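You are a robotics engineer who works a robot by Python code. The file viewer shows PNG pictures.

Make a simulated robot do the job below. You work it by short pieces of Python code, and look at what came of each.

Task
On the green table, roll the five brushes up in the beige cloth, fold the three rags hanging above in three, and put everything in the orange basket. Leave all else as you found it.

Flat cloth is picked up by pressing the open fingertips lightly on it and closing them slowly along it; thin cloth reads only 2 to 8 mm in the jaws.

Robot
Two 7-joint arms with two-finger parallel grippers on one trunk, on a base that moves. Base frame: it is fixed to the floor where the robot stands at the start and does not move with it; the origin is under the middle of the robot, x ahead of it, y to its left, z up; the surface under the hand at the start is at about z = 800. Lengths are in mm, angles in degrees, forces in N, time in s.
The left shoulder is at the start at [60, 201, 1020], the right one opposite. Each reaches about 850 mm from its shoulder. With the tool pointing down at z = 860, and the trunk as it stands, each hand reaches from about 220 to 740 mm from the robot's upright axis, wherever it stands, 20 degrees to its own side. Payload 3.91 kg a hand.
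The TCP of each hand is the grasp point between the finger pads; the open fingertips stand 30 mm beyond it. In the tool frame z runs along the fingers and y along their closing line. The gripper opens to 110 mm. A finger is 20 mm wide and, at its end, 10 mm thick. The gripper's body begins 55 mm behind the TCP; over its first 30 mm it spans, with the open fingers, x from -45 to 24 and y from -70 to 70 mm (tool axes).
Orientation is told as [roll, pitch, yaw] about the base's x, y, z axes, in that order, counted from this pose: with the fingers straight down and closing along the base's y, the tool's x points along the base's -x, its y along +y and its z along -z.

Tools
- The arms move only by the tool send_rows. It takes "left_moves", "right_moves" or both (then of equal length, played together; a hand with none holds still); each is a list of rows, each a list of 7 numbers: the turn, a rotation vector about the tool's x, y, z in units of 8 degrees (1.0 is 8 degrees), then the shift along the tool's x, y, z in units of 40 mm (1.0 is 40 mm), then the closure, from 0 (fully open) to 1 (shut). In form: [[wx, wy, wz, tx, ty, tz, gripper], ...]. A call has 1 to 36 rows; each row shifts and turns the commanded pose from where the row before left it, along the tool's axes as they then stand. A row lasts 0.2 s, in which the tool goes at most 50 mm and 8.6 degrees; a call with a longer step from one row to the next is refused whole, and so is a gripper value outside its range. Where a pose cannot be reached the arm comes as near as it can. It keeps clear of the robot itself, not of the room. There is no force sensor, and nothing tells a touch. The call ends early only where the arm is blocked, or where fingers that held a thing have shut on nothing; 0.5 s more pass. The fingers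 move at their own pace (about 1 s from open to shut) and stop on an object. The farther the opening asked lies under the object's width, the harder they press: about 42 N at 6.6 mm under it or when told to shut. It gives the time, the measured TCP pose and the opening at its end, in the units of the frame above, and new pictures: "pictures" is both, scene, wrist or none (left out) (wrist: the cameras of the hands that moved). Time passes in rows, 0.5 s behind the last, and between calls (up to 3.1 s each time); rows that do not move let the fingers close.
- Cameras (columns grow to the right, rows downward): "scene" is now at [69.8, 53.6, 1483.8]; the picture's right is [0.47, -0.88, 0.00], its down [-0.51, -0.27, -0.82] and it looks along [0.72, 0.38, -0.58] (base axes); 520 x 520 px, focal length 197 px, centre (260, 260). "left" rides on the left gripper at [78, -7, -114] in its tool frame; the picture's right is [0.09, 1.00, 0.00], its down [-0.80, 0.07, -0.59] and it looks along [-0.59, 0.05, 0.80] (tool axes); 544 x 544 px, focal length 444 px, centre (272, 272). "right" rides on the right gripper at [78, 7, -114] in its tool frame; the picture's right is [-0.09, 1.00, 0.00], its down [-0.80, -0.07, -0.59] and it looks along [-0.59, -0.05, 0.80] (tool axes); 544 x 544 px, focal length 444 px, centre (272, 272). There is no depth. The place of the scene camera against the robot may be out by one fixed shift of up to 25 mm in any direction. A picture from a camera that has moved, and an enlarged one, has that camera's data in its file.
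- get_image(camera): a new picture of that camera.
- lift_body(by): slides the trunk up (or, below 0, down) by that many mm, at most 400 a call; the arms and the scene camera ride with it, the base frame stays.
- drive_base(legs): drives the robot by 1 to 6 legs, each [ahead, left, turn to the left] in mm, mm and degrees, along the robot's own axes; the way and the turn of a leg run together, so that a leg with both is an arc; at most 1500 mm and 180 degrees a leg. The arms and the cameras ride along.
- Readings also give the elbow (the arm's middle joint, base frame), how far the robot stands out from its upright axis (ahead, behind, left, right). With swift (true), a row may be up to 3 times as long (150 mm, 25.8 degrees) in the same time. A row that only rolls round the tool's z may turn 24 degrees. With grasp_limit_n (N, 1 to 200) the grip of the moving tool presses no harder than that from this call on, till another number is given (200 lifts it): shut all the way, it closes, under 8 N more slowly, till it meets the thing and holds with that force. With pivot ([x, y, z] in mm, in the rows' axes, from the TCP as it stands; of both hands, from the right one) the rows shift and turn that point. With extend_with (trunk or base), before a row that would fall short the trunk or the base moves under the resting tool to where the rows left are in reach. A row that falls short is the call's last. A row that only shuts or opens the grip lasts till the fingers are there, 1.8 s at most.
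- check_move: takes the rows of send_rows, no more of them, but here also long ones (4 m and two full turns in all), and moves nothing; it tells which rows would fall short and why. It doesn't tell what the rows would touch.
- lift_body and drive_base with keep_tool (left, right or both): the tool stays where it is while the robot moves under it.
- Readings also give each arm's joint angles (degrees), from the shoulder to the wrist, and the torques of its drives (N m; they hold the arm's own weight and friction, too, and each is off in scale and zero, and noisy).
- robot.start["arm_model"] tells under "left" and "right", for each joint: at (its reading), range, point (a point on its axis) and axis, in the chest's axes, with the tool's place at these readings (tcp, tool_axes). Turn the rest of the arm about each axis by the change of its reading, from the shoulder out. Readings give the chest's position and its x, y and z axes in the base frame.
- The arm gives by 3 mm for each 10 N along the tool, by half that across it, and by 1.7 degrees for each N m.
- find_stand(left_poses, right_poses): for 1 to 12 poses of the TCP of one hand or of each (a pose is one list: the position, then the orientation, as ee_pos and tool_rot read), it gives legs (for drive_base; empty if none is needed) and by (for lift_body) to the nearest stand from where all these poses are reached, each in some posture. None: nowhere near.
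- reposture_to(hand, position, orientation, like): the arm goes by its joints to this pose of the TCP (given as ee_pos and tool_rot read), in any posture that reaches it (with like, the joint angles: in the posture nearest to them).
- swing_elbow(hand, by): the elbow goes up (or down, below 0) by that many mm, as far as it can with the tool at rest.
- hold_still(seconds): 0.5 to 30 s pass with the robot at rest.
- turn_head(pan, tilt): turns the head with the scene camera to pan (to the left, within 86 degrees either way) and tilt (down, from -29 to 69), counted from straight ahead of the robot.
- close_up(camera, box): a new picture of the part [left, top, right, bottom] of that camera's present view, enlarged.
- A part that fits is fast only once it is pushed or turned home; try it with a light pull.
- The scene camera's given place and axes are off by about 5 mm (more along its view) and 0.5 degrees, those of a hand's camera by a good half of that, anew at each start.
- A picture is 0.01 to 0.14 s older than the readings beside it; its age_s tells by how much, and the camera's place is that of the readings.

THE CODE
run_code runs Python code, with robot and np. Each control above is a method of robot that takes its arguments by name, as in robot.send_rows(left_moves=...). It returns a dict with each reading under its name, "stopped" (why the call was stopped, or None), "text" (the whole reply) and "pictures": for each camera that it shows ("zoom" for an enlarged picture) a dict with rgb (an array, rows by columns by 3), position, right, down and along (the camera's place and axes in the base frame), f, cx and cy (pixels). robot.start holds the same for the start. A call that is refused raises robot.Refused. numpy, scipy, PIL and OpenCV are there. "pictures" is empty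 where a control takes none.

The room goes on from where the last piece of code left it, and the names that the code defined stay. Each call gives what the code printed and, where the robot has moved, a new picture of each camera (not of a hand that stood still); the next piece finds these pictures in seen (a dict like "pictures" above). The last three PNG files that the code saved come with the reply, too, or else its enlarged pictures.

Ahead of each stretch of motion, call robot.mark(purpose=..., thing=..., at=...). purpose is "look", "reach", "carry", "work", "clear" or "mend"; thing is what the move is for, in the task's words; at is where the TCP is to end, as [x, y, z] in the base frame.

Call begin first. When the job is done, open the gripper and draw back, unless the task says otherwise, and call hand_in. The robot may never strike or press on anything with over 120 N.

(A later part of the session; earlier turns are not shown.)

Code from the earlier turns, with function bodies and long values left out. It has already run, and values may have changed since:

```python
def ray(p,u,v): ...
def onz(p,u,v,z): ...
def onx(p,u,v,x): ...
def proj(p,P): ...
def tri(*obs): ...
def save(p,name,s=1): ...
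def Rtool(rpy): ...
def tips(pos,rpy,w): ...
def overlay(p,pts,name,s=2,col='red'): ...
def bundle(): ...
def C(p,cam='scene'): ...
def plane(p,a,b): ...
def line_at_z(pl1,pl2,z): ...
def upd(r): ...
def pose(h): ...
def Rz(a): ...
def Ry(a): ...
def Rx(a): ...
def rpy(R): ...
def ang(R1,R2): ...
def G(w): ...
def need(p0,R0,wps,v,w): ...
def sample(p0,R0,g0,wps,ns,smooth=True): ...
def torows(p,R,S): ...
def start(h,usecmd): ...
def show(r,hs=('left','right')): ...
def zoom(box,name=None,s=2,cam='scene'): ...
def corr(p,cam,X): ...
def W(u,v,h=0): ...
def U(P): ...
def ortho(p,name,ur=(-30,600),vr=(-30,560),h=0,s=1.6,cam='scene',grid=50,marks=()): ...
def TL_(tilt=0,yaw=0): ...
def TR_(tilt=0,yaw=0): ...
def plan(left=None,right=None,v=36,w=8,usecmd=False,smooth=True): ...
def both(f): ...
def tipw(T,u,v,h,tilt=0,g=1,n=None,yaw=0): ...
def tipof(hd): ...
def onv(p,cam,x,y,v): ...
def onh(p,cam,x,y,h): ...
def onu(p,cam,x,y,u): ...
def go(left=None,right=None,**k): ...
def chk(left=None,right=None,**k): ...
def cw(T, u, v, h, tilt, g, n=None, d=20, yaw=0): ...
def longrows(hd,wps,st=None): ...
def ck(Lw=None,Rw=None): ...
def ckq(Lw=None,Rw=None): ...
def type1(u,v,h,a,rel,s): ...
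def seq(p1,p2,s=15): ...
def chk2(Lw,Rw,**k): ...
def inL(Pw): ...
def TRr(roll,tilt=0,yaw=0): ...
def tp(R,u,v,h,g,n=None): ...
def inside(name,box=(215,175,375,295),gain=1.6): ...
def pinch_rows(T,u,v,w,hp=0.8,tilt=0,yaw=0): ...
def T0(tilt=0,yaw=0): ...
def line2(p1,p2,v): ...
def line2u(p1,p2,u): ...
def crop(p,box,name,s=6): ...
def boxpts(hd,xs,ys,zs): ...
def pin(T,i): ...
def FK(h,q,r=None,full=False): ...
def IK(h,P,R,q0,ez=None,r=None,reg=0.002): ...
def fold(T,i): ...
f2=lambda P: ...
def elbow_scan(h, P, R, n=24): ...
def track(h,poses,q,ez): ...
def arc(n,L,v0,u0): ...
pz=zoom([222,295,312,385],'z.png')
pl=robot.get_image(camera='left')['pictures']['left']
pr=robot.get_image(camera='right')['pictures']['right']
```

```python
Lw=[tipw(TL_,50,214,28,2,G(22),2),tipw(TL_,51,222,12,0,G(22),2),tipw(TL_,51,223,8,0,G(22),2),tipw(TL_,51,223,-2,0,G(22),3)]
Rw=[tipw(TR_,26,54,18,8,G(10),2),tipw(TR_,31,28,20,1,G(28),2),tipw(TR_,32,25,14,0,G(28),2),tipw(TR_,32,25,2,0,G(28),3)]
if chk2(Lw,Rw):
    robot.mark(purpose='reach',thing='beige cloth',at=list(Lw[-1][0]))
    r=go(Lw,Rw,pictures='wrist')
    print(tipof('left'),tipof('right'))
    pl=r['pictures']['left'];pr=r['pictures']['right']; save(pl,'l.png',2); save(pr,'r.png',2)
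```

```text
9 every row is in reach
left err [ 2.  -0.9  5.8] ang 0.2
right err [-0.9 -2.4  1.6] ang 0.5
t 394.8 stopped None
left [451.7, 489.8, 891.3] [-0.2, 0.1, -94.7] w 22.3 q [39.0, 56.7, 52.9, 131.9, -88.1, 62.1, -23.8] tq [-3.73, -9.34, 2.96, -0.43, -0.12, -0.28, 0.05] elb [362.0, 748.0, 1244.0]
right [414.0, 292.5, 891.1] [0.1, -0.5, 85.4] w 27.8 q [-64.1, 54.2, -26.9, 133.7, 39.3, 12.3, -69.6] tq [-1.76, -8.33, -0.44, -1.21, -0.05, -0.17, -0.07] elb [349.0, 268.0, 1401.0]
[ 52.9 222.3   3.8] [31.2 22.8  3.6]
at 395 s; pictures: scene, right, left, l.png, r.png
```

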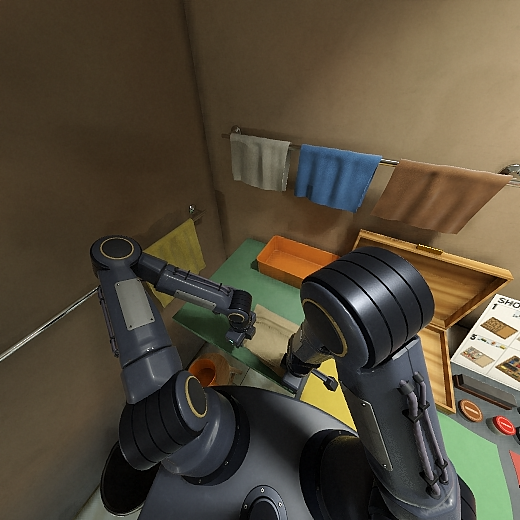

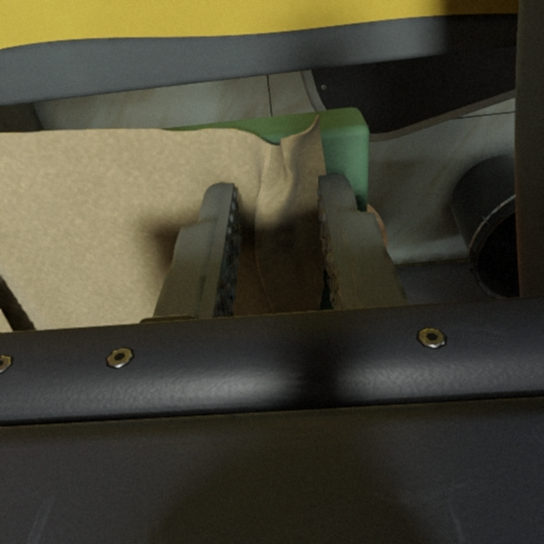

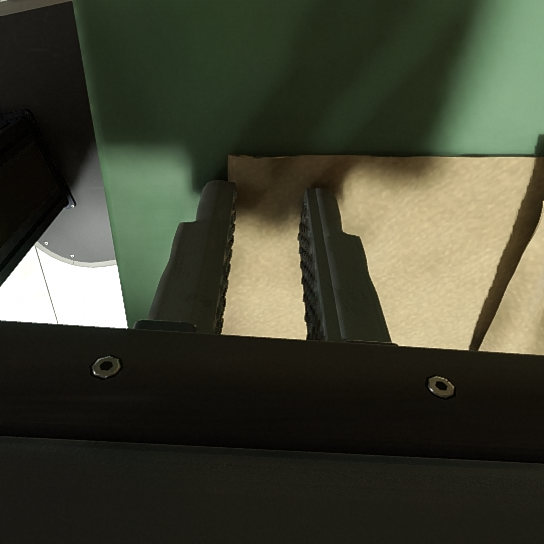

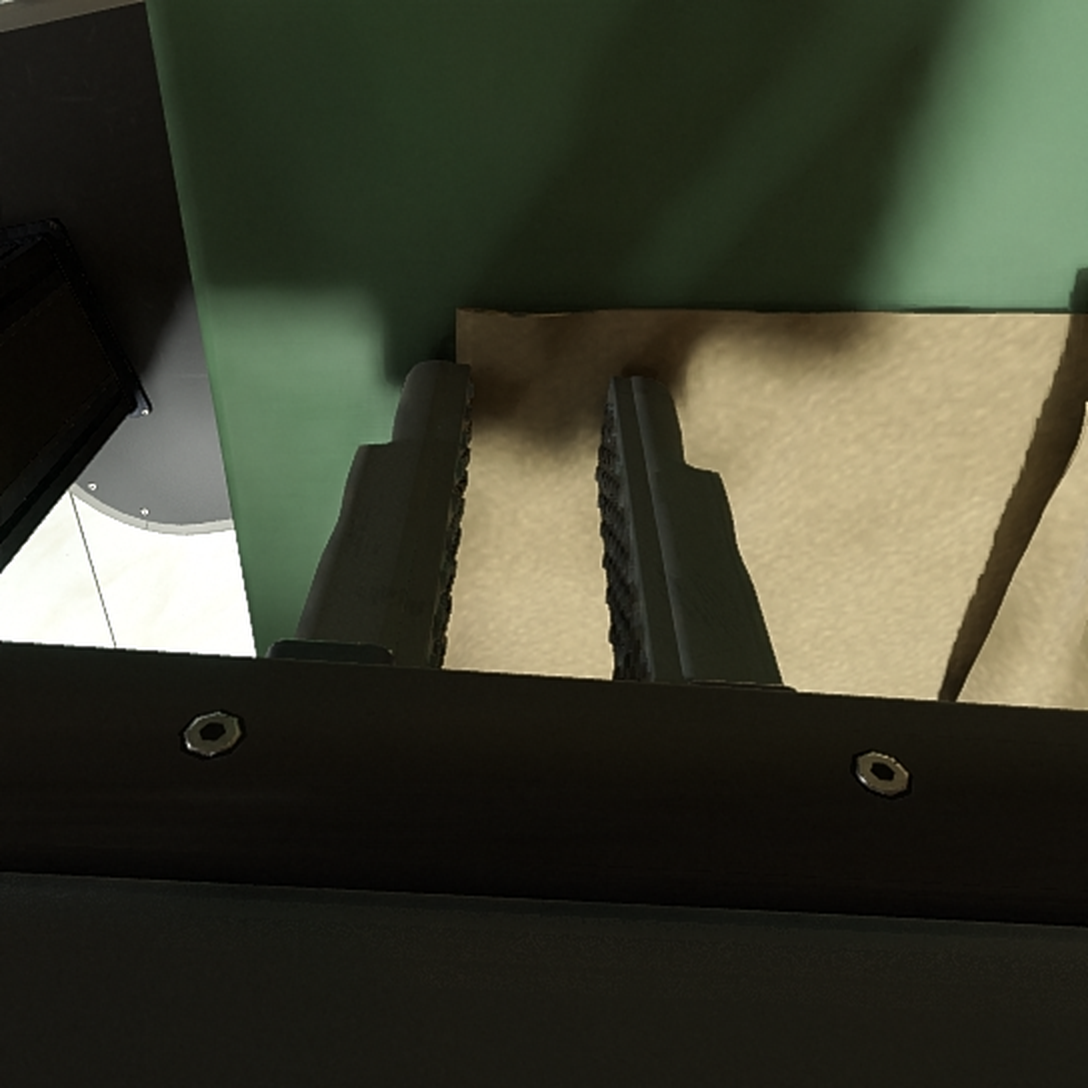

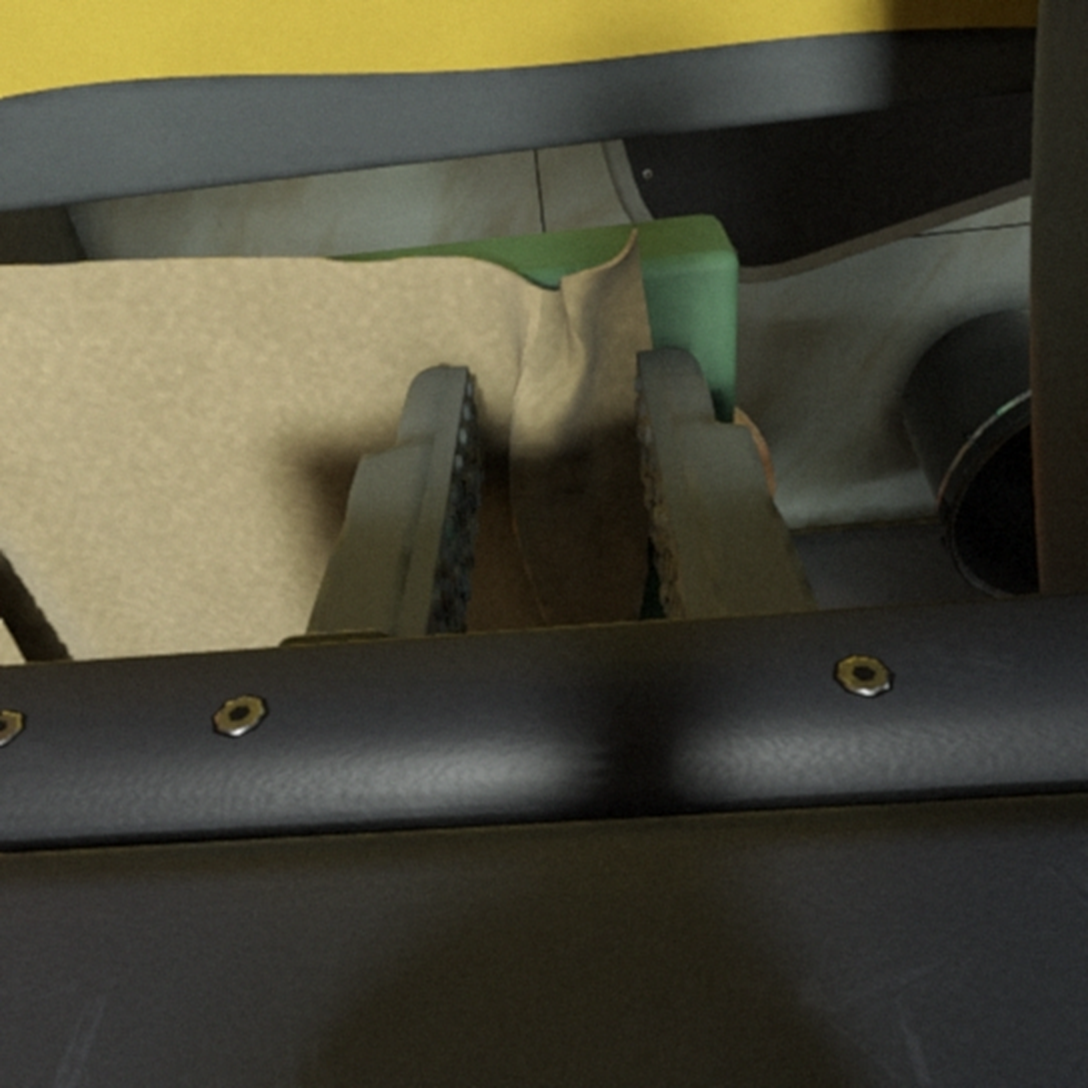

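```python
Lw=[tipw(TL_,51,223,-2,0,G(12),1),tipw(TL_,51,223,-2,0,1,1)]
Rw=[tipw(TR_,32,25,2,0,G(15),1),tipw(TR_,32,25,2,0,1,1)]
robot.mark(purpose='reach',thing='beige cloth',at=list(Lw[-1][0]))
r=go(Lw,Rw,pictures='wrist',grasp_limit_n=30)
print(tipof('left'),tipof('right'))
pl=r['pictures']['left'];pr=r['pictures']['right']; save(pl,'l.png',2); save(pr,'r.png',2)
pz=zoom([222,295,312,385],'z.png')
```

```text
left err [ 1.6 -2.1  7.4] ang 0.4
right err [-0.7 -2.   1.6] ang 0.4
t 401.8 stopped None
left [451.3, 488.6, 892.9] [0.0, -0.2, -94.9] w 3.5 q [39.1, 56.4, 53.2, 132.1, -87.8, 61.8, -24.1] tq [-2.54, -10.03, 1.35, -0.78, -0.37, 0.42, 0.03] elb [360.0, 748.0, 1244.9]
right [414.2, 292.9, 891.1] [0.2, -0.4, 85.4] w 2.3 q [-64.4, 54.3, -27.3, 133.4, 39.1, 12.9, -69.4] tq [-1.83, -7.6, -0.68, -0.62, -0.04, 0.03, -0.04] elb [348.0, 269.0, 1401.0]
[ 52.7 220.9   5.4] [31.4 23.2  3.6]
at 402 s; pictures: scene, right, left, l.png, r.png, z.png
```

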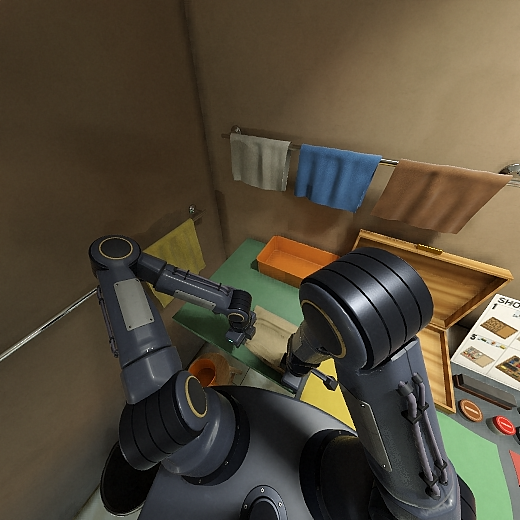

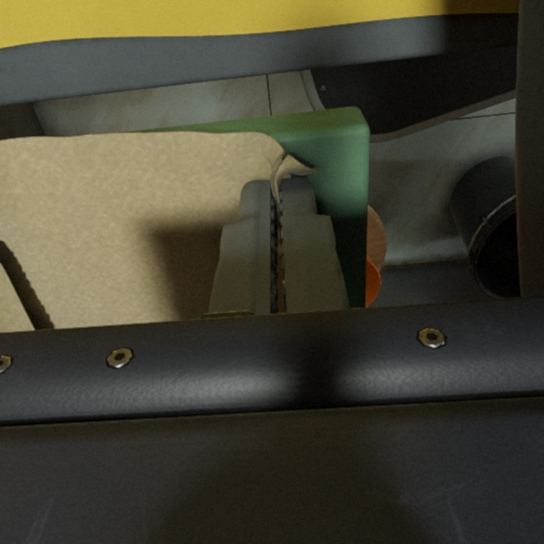

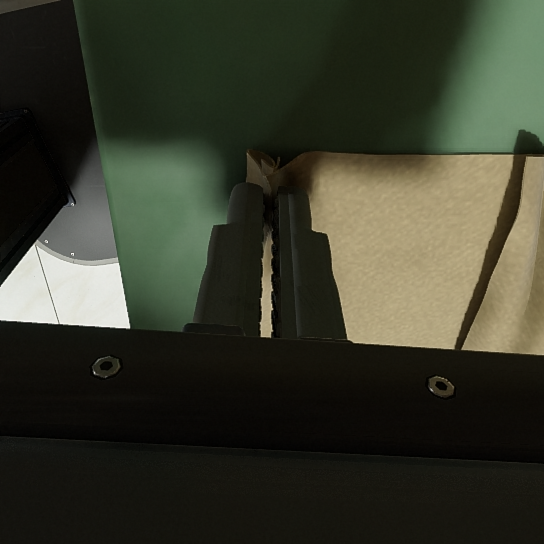

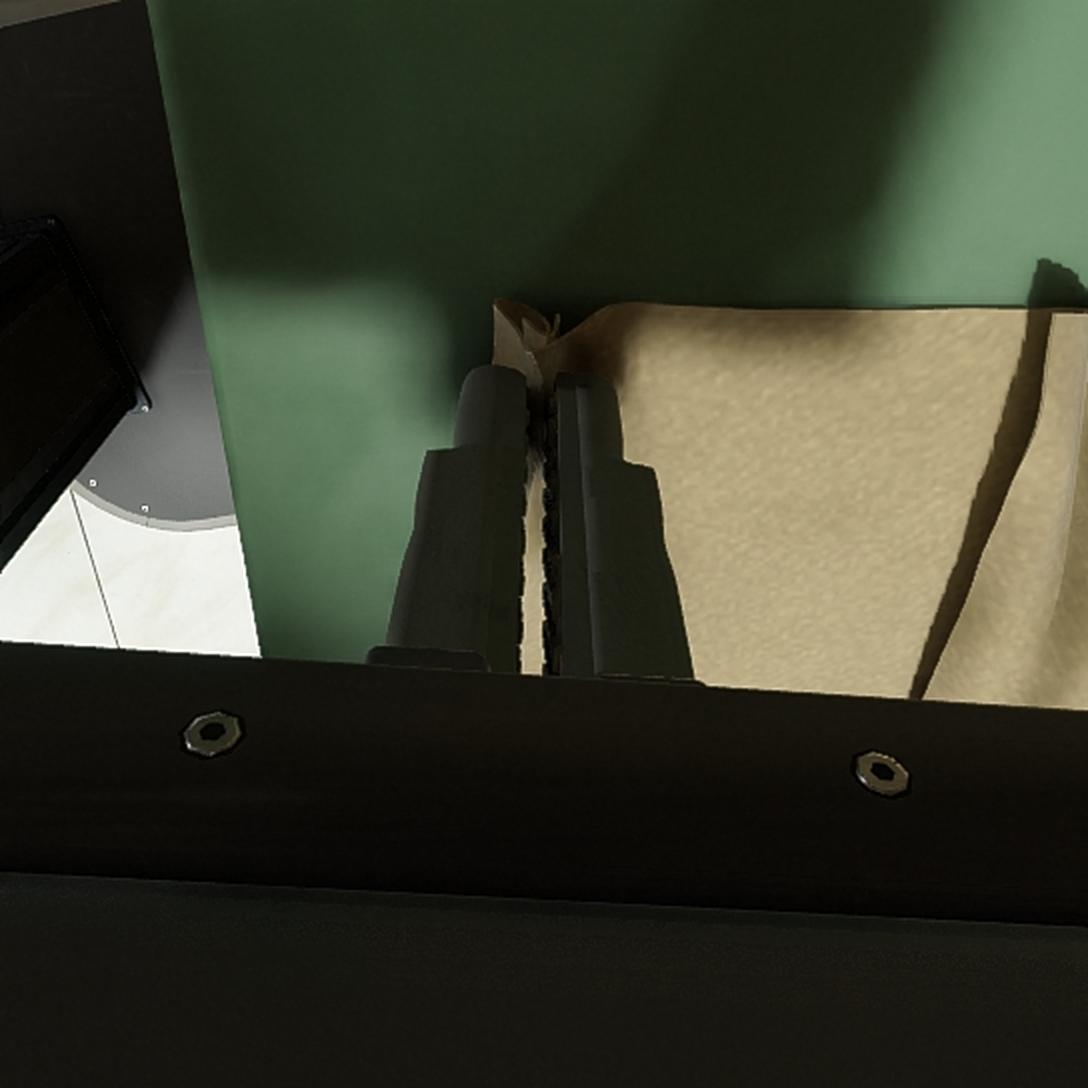

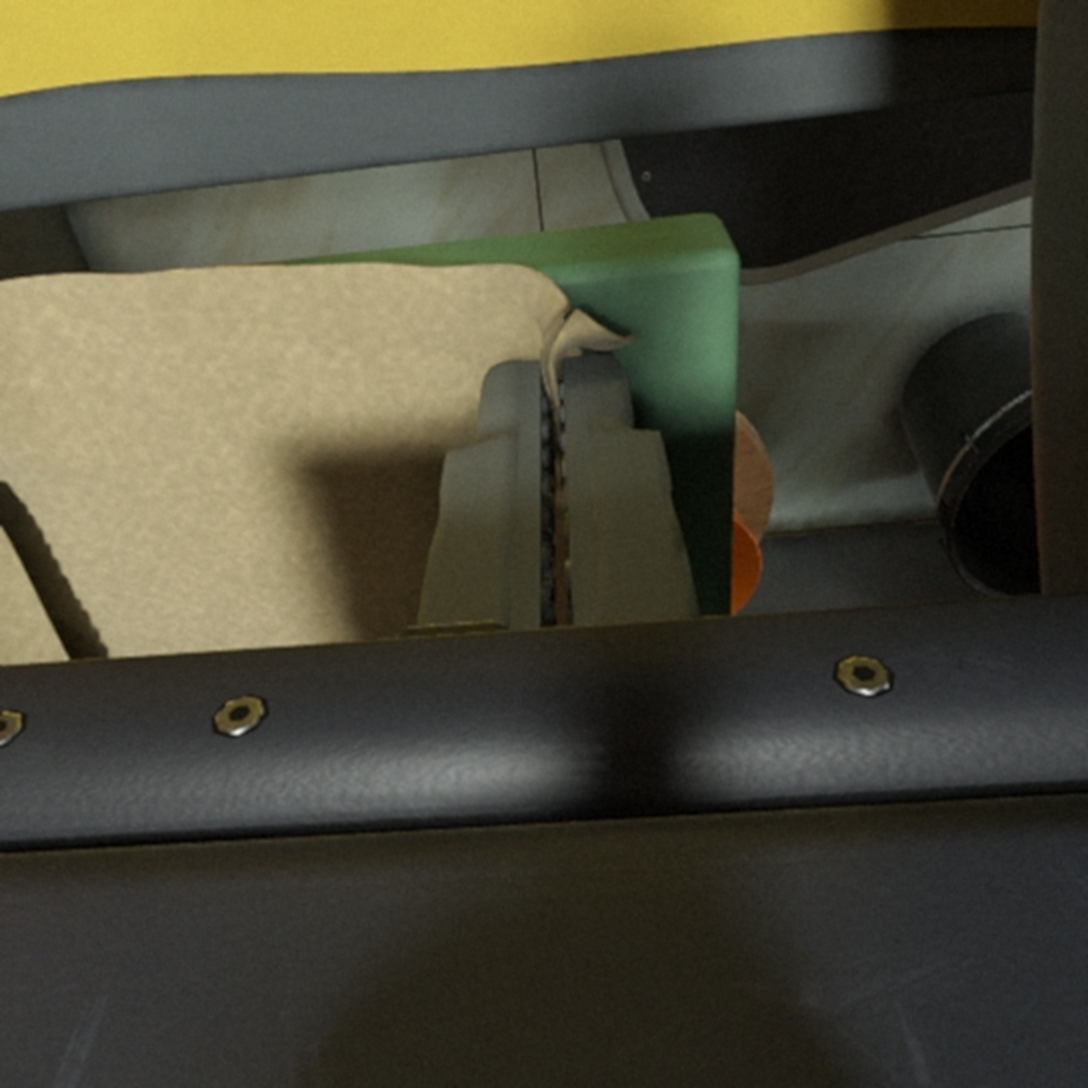

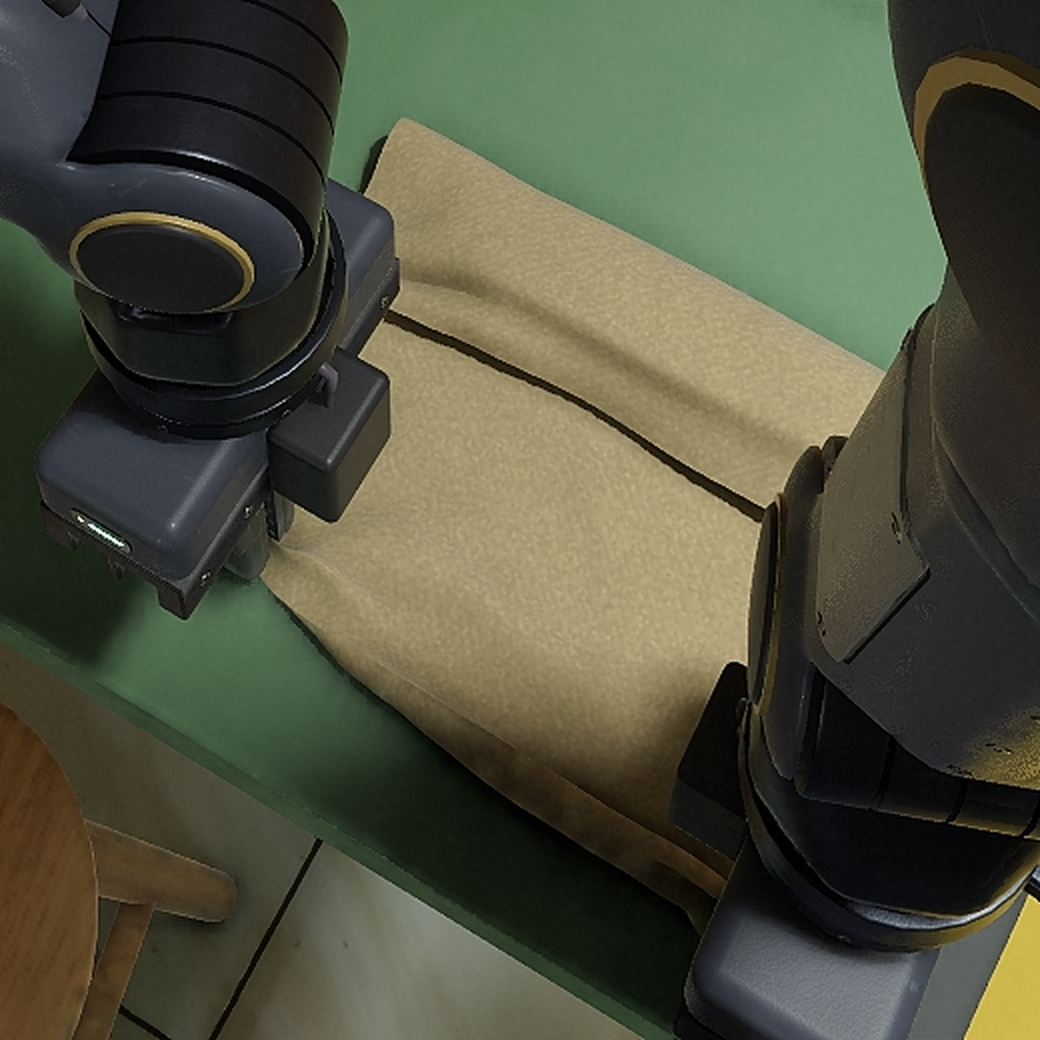

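```python
for p in [(1052,315),(1035,430),(925,695)]:
    print('L',p,np.round(onh(pl,'left',p[0]/2,p[1]/2,5),1))
for p in [(0,500),(75,660)]:
    print('R',p,np.round(onh(pr,'right',p[0]/2,p[1]/2,5),1))
for p,h in [((390,312),5),((580,398),5),((760,512),5),((500,300),8),((760,445),8),((520,285),27),((770,420),27),((550,197),25),((880,370),25),((403,118),15)]:
    print('S',p,np.round(onh(pz,'scene',p[0]/2,p[1]/2,h),1))
ortho(pz,'o.png',ur=(-20,280),vr=(-40,300),h=3,s=3,cam='scene',grid=25)
```

```text
L (1052, 315) [134.4 248.1   5. ]
L (1035, 430) [140.4 227.4   5. ]
L (925, 695) [143.7 160.9   5. ]
R (0, 500) [137.8  31.6   5. ]
R (75, 660) [140.8  73.6   5. ]
S (390, 312) [138.6 219.6   5. ]
S (580, 398) [143.6 151.2   5. ]
S (760, 512) [138.6  85.6   5. ]
S (500, 300) [159.2 189.4   8. ]
S (760, 445) [156.9  94.2   8. ]
S (520, 285) [158.  181.8  27. ]
S (770, 420) [156.8  92.9  27. ]
S (550, 197) [192.2 188.9  25. ]
S (880, 370) [190.4  69.6  25. ]
S (403, 118) [199.2 250.3  15. ]
at 402 s; pictures: o.png
```

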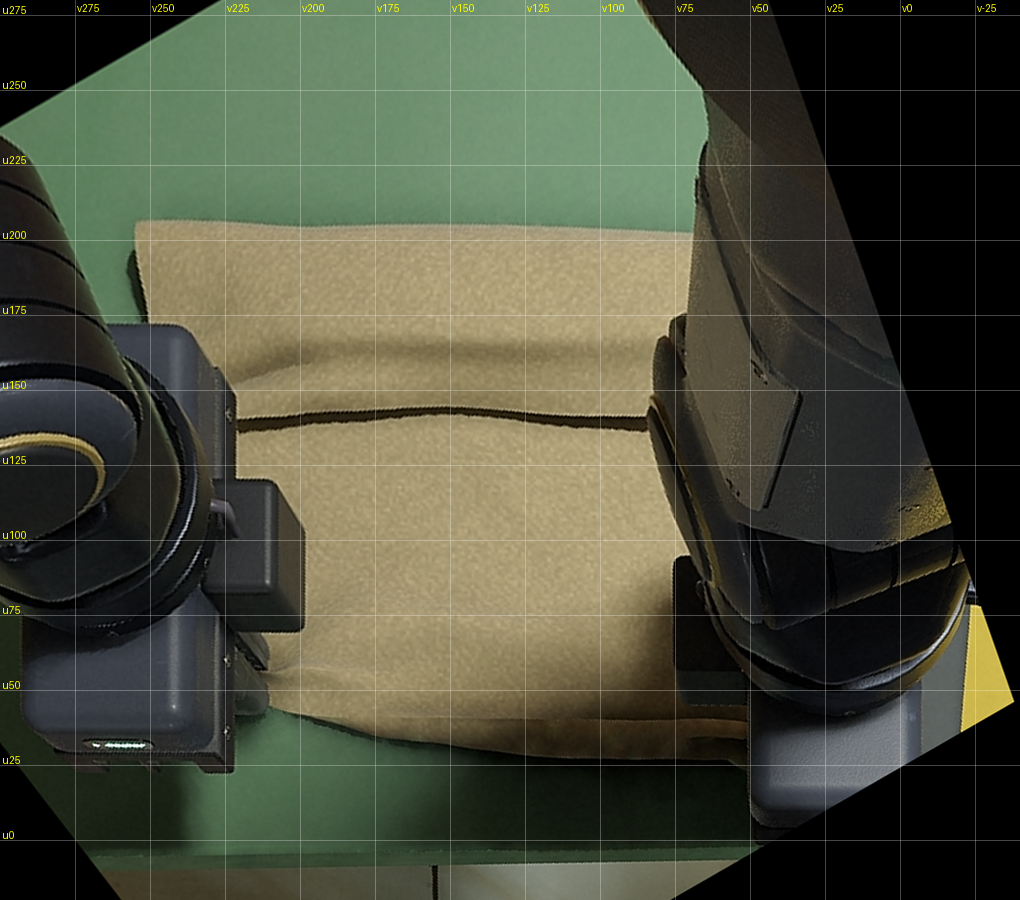

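```python
sl=0.0
aL=arc(154,99,221,53); aR=arc(152,119,24,31)
print(np.round(aL),np.round(aR))
tl=[0,0,4,10,18,24,24]
offL=np.array([1.5,-1,3.4]); offR=np.array([-1,-1.5,-1.3])
Lw=[tipw(TL_,*(np.array(p)-offL),t,1,n) for p,t,n in zip(aL,tl,[3,3,3,3,3,3,2])]
Rw=[tipw(TR_,*(np.array(p)-offR),t,1,n) for p,t,n in zip(aR,tl,[3,3,3,3,3,3,2])]
if chk2(Lw,Rw):
    robot.mark(purpose='work',thing='beige cloth',at=list(Lw[-1][0]))
    r=go(Lw,Rw,pictures='wrist')
    print(tipof('left'),tipof('right'))
    pl=r['pictures']['left'];pr=r['pictures']['right']; save(pl,'l.png',2); save(pr,'r.png',2)
    pz=zoom([235,280,325,370],'z.png')
```

```text
[[ 58. 221.  27.]
 [ 80. 221.  69.]
 [123. 221.  97.]
 [171. 221.  97.]
 [201. 221.  84.]
 [218. 221.  64.]
 [224. 221.  50.]] [[ 37.  24.  32.]
 [ 64.  24.  83.]
 [115.  24. 116.]
 [173.  24. 117.]
 [211.  24.  99.]
 [233.  24.  74.]
 [241.  24.  56.]]
20 every row is in reach
left err [ 2.7 -1.2  2.4] ang 0.3
right err [-0.4 -2.3 -1.1] ang 0.7
t 407.1 stopped None
left [635.5, 473.8, 933.8] [-24.3, 0.1, -94.5] w 2.8 q [14.8, 72.9, 51.5, 71.1, -60.3, 97.0, -58.2] tq [-6.38, -16.89, 5.25, -1.85, 0.22, 0.42, 0.0] elb [474.0, 648.0, 1196.0]
right [636.2, 275.2, 940.8] [24.0, -0.7, 85.4] w 2.1 q [-34.7, 62.5, -40.6, 82.5, 26.9, 71.9, -81.1] tq [-5.65, -15.87, -1.76, -4.75, -0.01, 0.59, 0.02] elb [484.0, 235.0, 1336.0]
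[225.2 221.1  49. ] [242.   23.5  55.9]
at 407 s; pictures: scene, right, left, l.png, r.png, z.png
```

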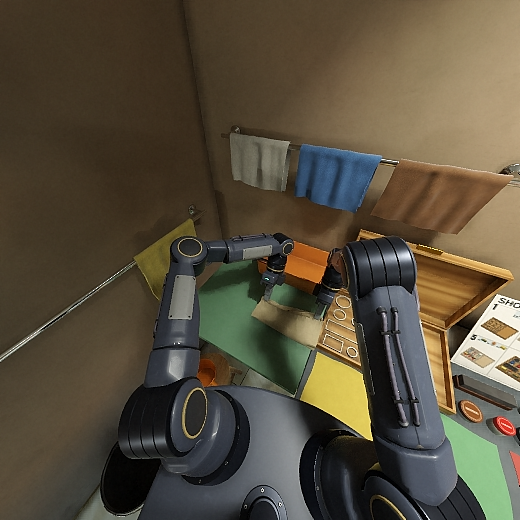

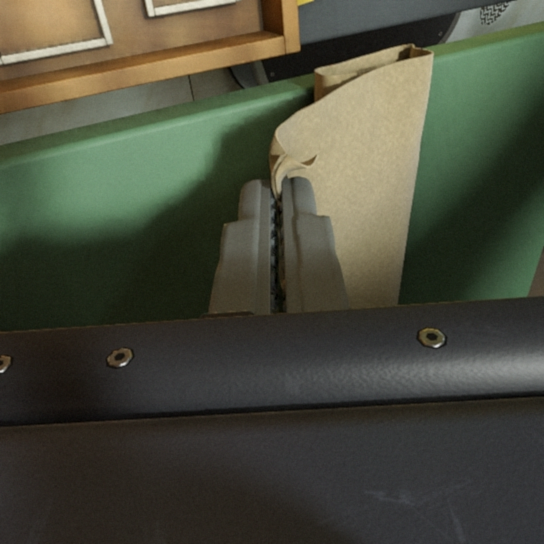

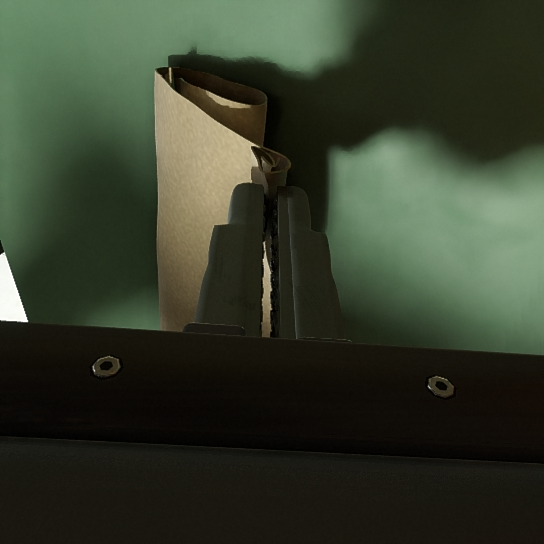

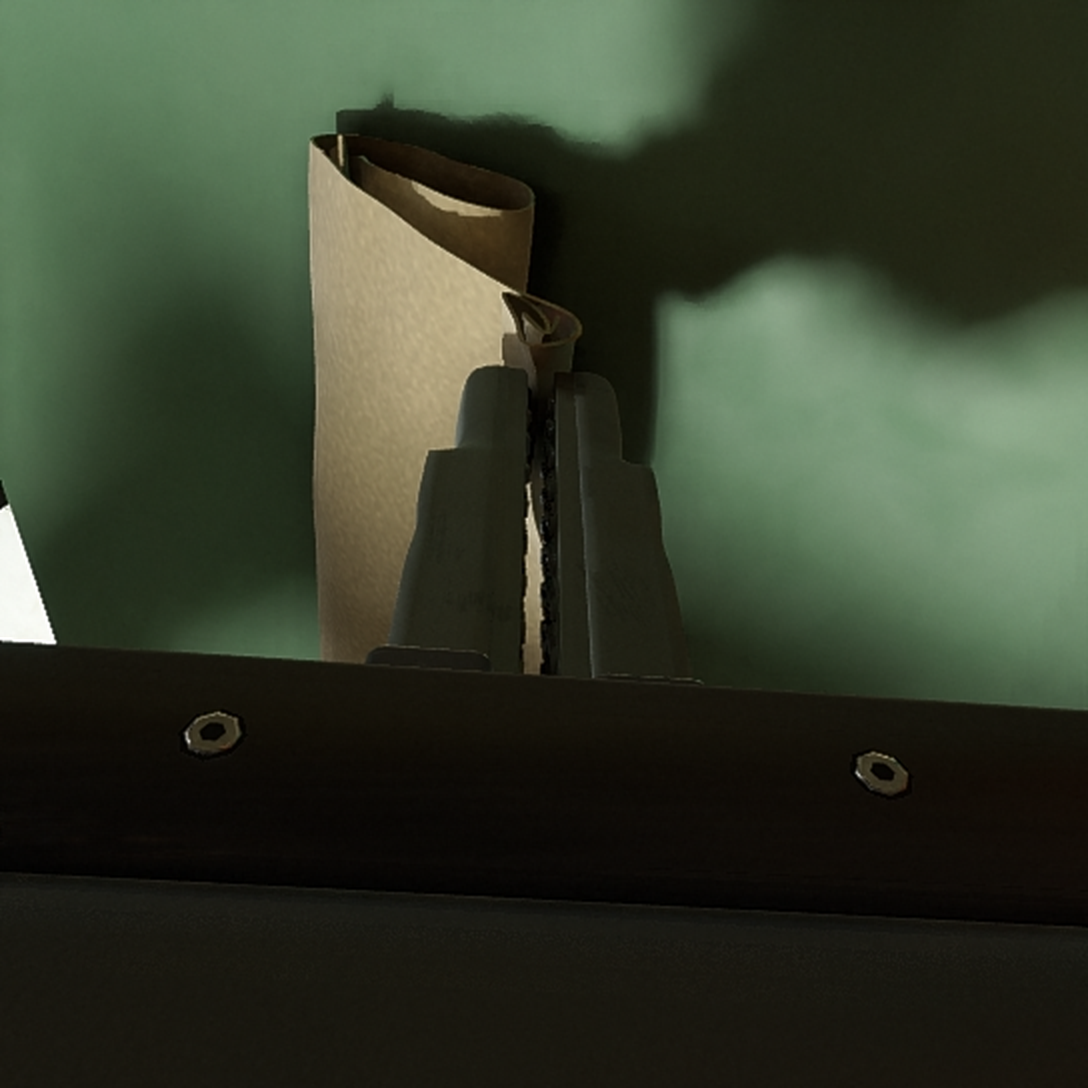

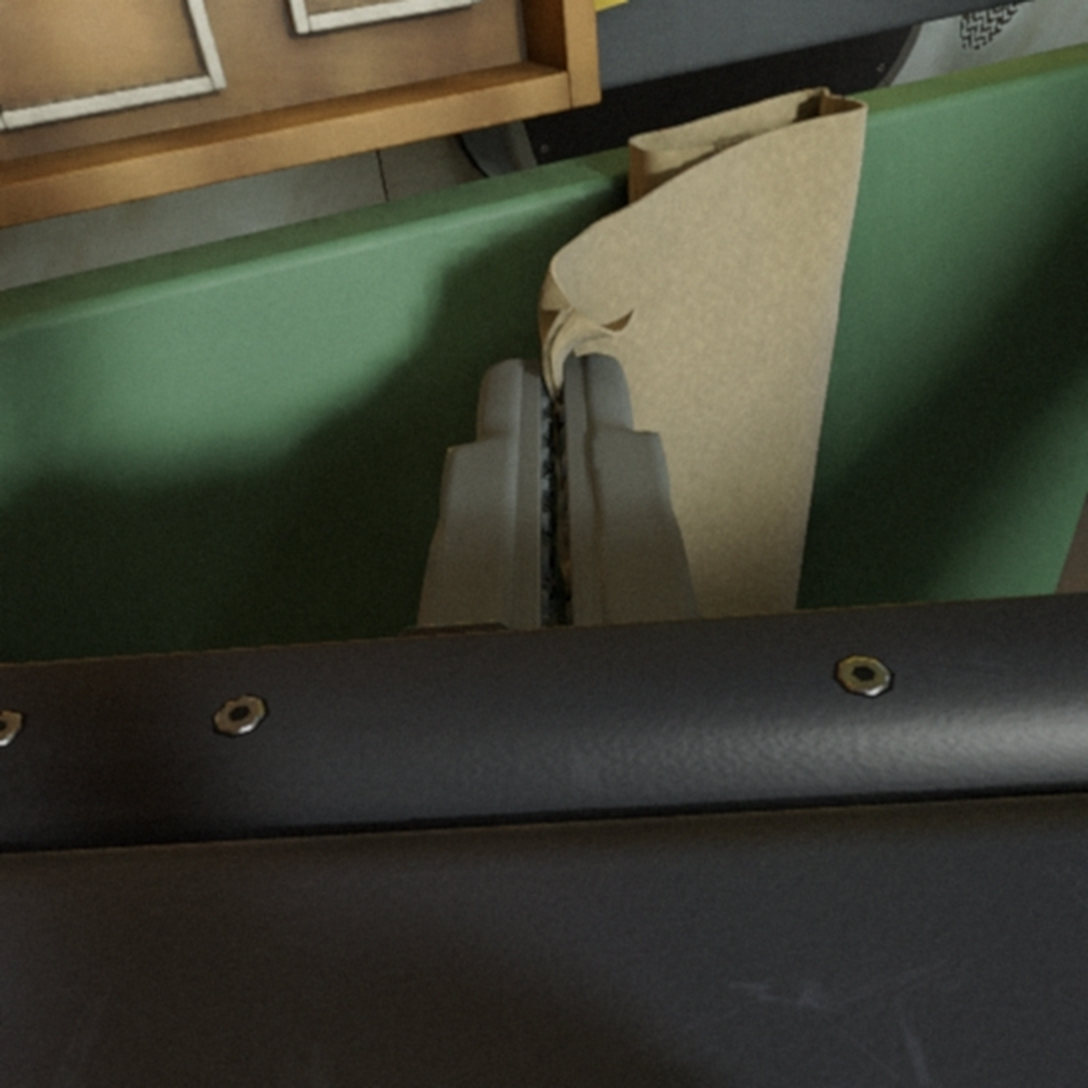

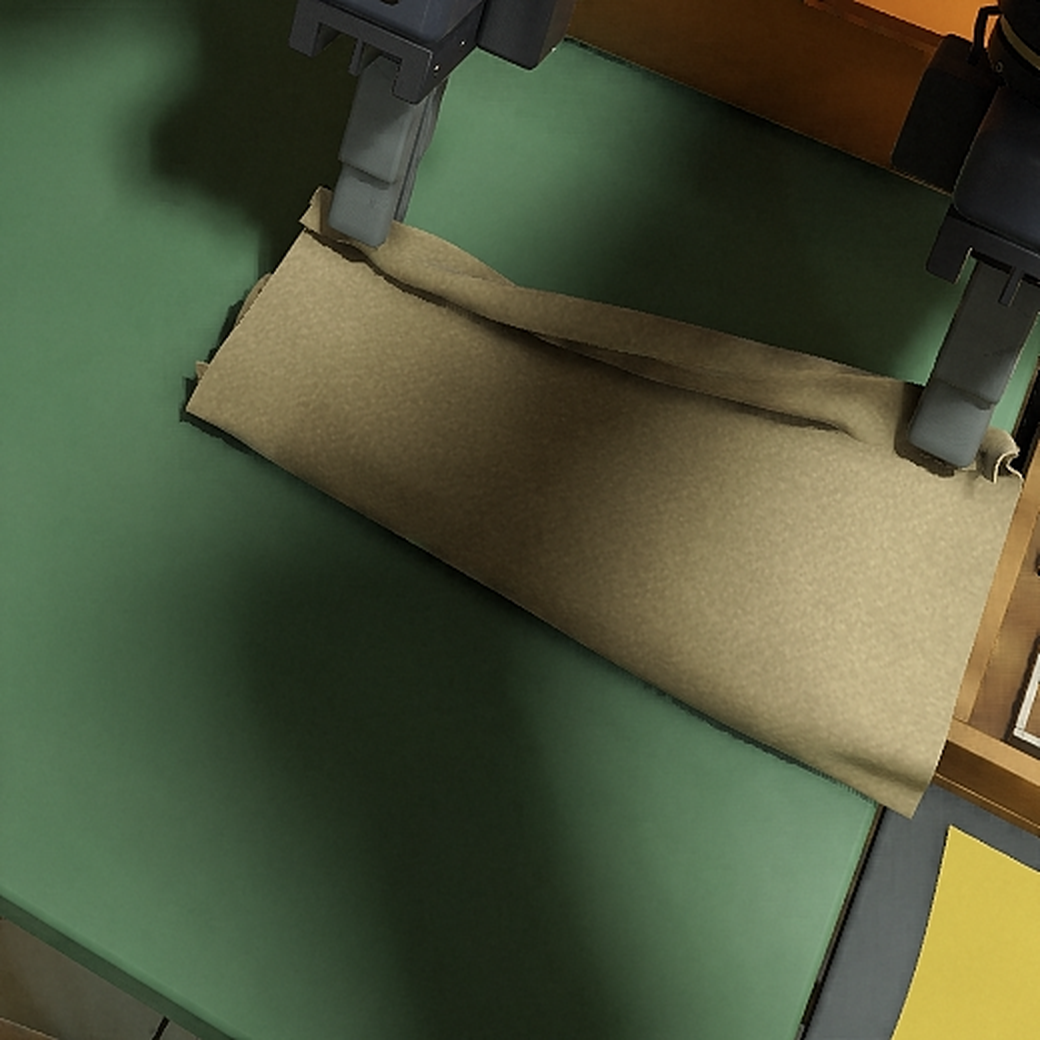

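```python
for p,h in [((188,410),12),((400,535),12),((700,705),12),((912,815),12),((270,275),12)]:
    print('S',p,np.round(onh(pz,'scene',p[0]/2,p[1]/2,h),1))
for p,h in [((312,145),14),((316,400),14),((322,650),14),((533,200),12),((528,280),12),((340,138),4)]:
    print('L',p,np.round(onh(pl,'left',p[0]/2,p[1]/2,h),1))
for p,h in [((866,105),14),((830,380),14),((797,605),14),((630,142),12),((630,195),12),((825,90),4)]:
    print('R',p,np.round(onh(pr,'right',p[0]/2,p[1]/2,h),1))
```

```text
S (188, 410) [151.9 246.8  12. ]
S (400, 535) [148.3 164.   12. ]
S (700, 705) [145.5  58.6  12. ]
S (912, 815) [146.5  -8.5  12. ]
S (270, 275) [211.2 249.3  12. ]
L (312, 145) [155.6 249.2  14. ]
L (316, 400) [152.2 189.1  14. ]
L (322, 650) [148.1 101.7  14. ]
L (533, 200) [205.7 247.6  12. ]
L (528, 280) [206.  231.7  12. ]
L (340, 138) [155.6 249.1   4. ]
R (866, 105) [142.1  -4.4  14. ]
R (830, 380) [143.2  64.2  14. ]
R (797, 605) [146.  144.8  14. ]
R (630, 142) [201.8  -6.6  12. ]
R (630, 195) [202.1   4.   12. ]
R (825, 90) [145.9  -6.8   4. ]
at 407 s; pictures: none, as the robot has not moved
```

```python
def A(T,p,t,g,n,off): return tipw(T,*(np.array(p,float)-off),t,g,n)
offL=np.array([2.5,-1.2,2.6]); offR=np.array([-0.5,-2,-1.1])
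Lw=[A(TL_,(231,221,32),24,1,2,offL),A(TL_,(229,221,13),23,1,3,offL)]
Rw=[A(TR_,(253,24,34),24,1,2,offR),A(TR_,(254,24,13),22,1,3,offR)]
if chk2(Lw,Rw):
    robot.mark(purpose='work',thing='beige cloth',at=list(Lw[-1][0]))
    r=go(Lw,Rw,pictures='wrist')
    print(tipof('left'),tipof('right'))
    pl=r['pictures']['left'];pr=r['pictures']['right']; save(pl,'l.png',2); save(pr,'r.png',2)
    pz=zoom([235,280,325,370],'z.png')
```

```text
5 every row is in reach
left err [ 2.5 -1.2  2.5] ang 0.3
right err [-0.7 -1.5 -1.8] ang 0.5
t 408.6 stopped None
left [638.8, 473.7, 898.0] [-23.3, 0.1, -94.5] w 2.8 q [15.7, 76.4, 50.4, 70.6, -63.5, 93.6, -58.4] tq [-6.03, -16.61, 5.12, -1.61, 0.14, 0.42, -0.03] elb [479.0, 648.0, 1175.0]
right [647.3, 275.6, 897.6] [22.0, -0.5, 85.4] w 2.1 q [-32.6, 67.8, -40.2, 80.7, 29.0, 67.0, -82.8] tq [-5.33, -15.98, -1.46, -4.72, 0.05, 0.37, 0.03] elb [500.0, 246.0, 1308.0]
[229.  221.3  12.9] [254.   24.7  12.3]
at 409 s; pictures: scene, right, left, l.png, r.png, z.png
```

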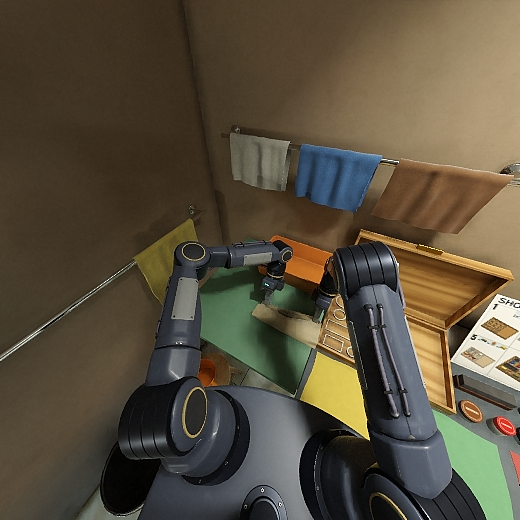

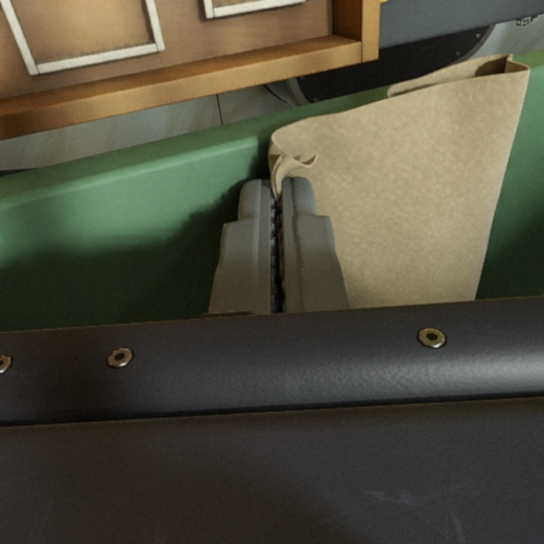

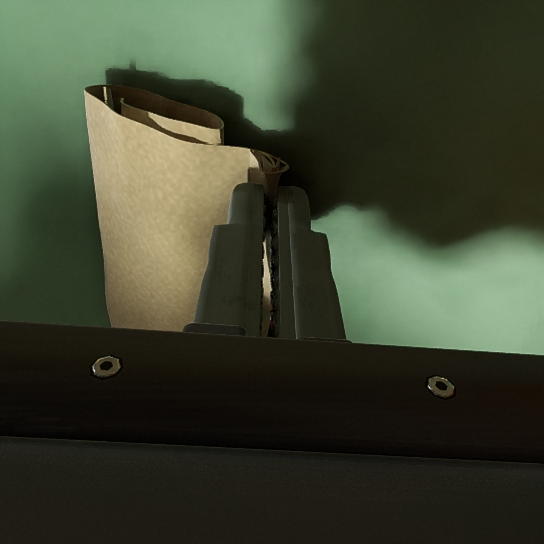

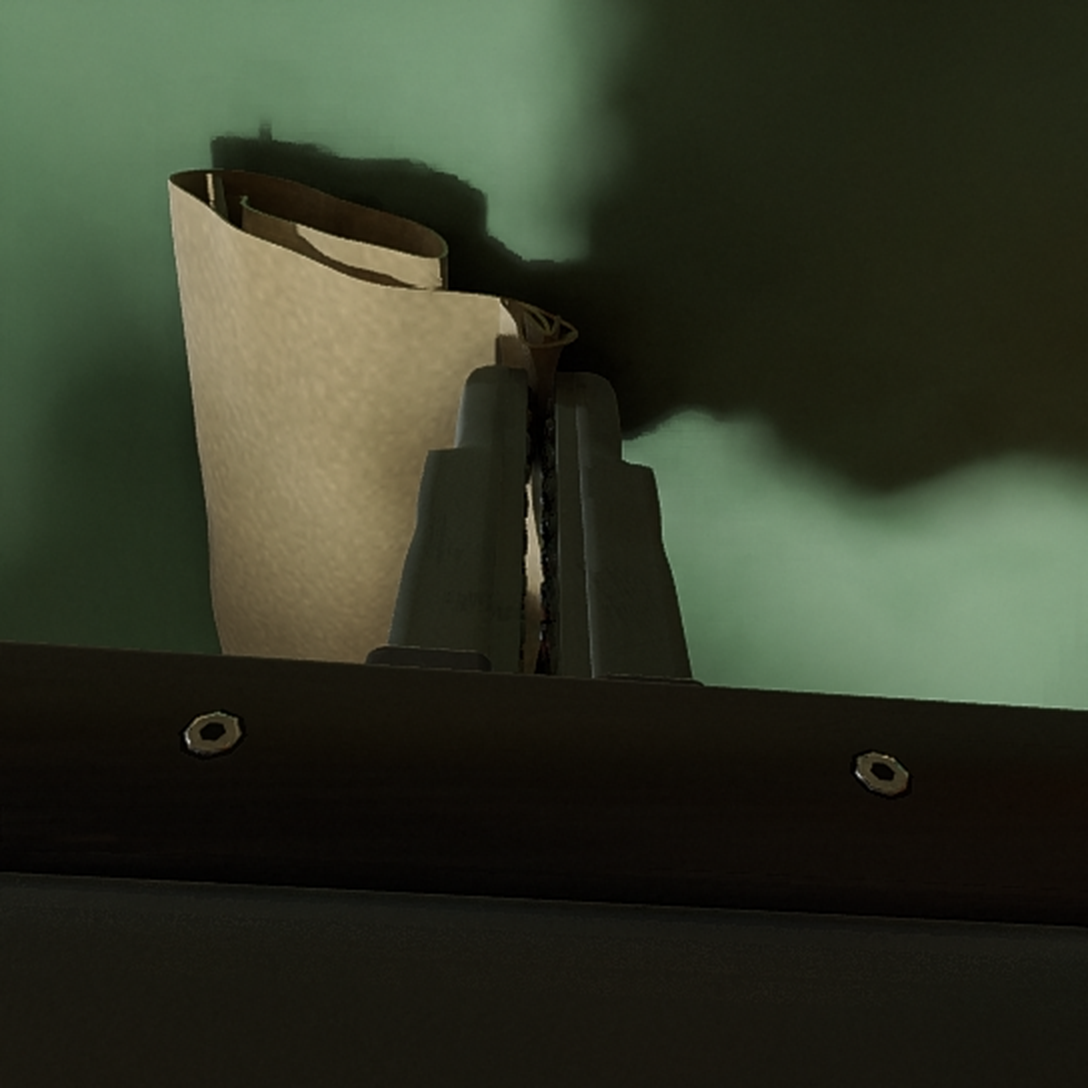

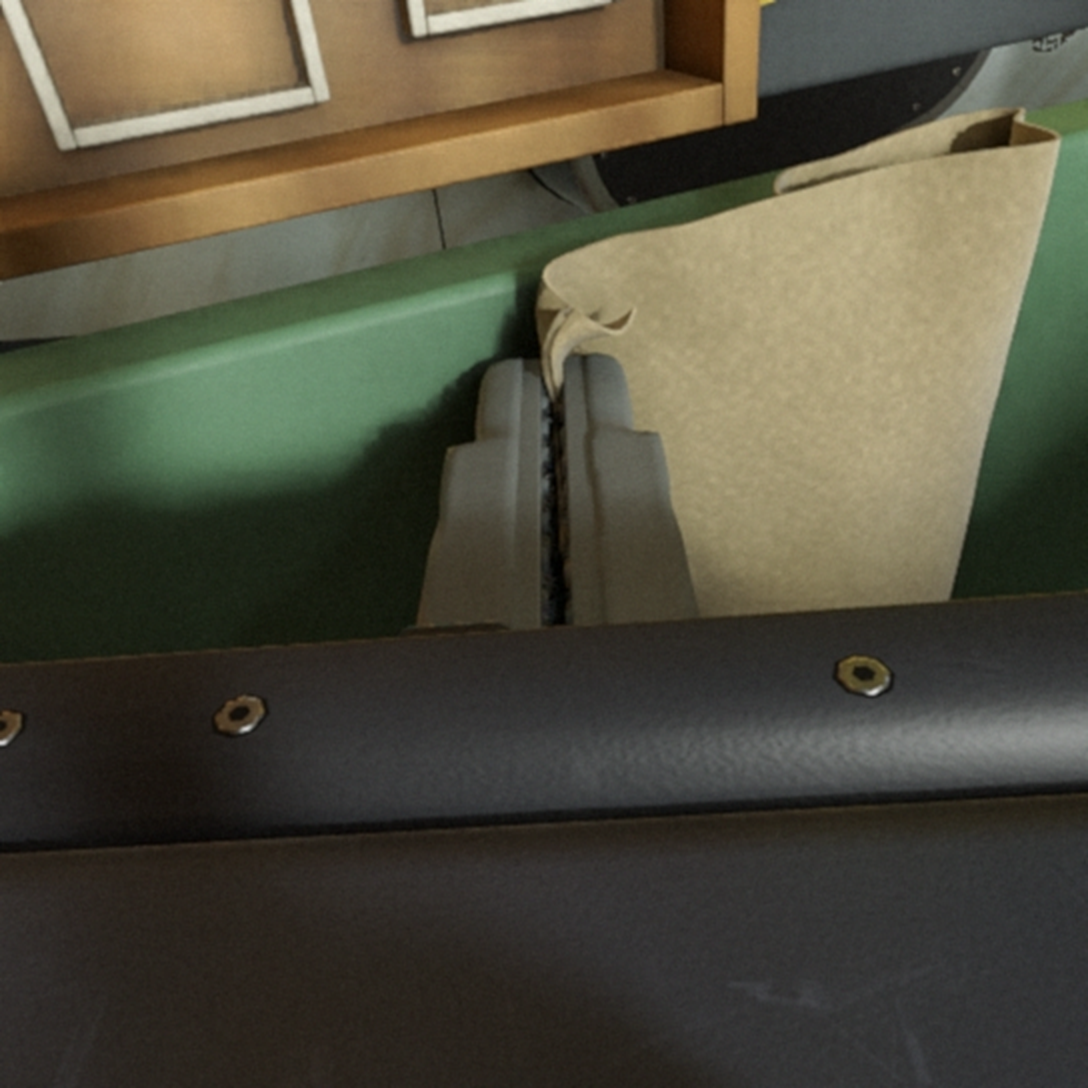

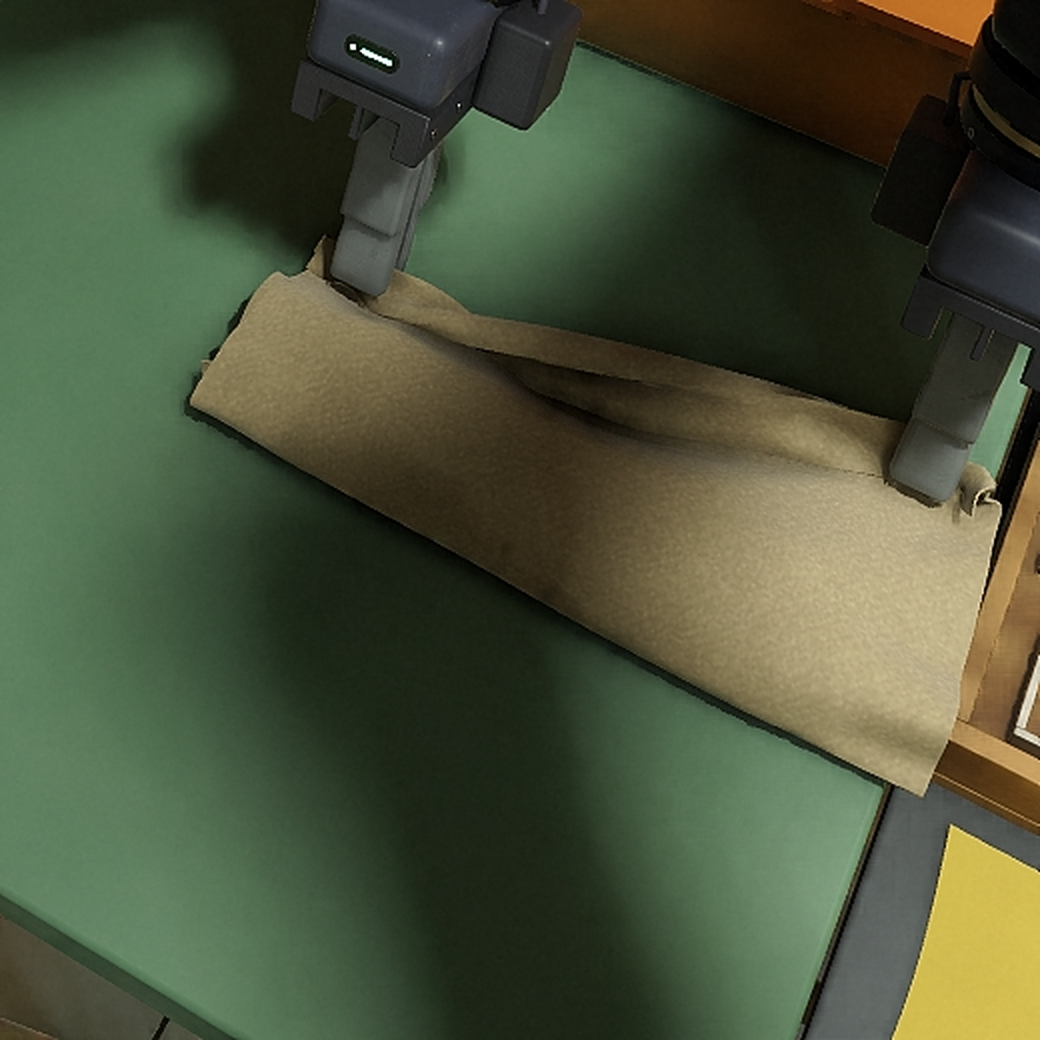

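```python
Lw=[A(TL_,(231,221,12),21,G(14),1,offL),A(TL_,(233,221,12),19,G(14),2,offL),A(TL_,(256,222,12),10,G(14),3,offL),A(TL_,(256,226,40),6,G(20),2,offL),A(TL_,(201,237,52),0,G(28),3,offL)]
Rw=[A(TR_,(256,24,12),20,G(14),1,offR),A(TR_,(258,24,12),17,G(14),2,offR),A(TR_,(280,24,12),6,G(14),3,offR),A(TR_,(276,22,40),4,G(20),2,offR),A(TR_,(197,14,52),0,G(28),3,offR)]
if chk2(Lw,Rw):
    robot.mark(purpose='clear',thing='beige cloth',at=list(Lw[-1][0]))
    r=go(Lw,Rw,pictures='wrist')
    print(tipof('left'),tipof('right'))
    pl=r['pictures']['left'];pr=r['pictures']['right']; save(pl,'l.png',2); save(pr,'r.png',2)
    pz=zoom([235,280,325,370],'z.png')
```

```text
11 every row is in reach
left err [ 2.3 -0.8  1.5] ang 0.3
right err [-0.  -1.6 -2.4] ang 0.6
t 411.4 stopped None
left [600.3, 493.2, 938.4] [-0.3, 0.0, -94.5] w 27.8 q [29.1, 60.1, 56.5, 101.6, -73.5, 72.4, -45.5] tq [-5.02, -14.27, 5.84, -2.26, -0.07, 0.02, 0.0] elb [405.0, 717.0, 1240.0]
right [579.1, 271.0, 938.2] [0.1, -0.6, 85.5] w 28.1 q [-54.0, 53.2, -45.8, 111.9, 29.2, 36.2, -80.3] tq [-4.48, -11.52, -1.89, -3.72, 0.06, -0.05, 0.02] elb [393.0, 248.0, 1396.0]
[200.7 237.6  50.9] [197.5  14.7  50.7]
at 411 s; pictures: scene, right, left, l.png, r.png, z.png
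```

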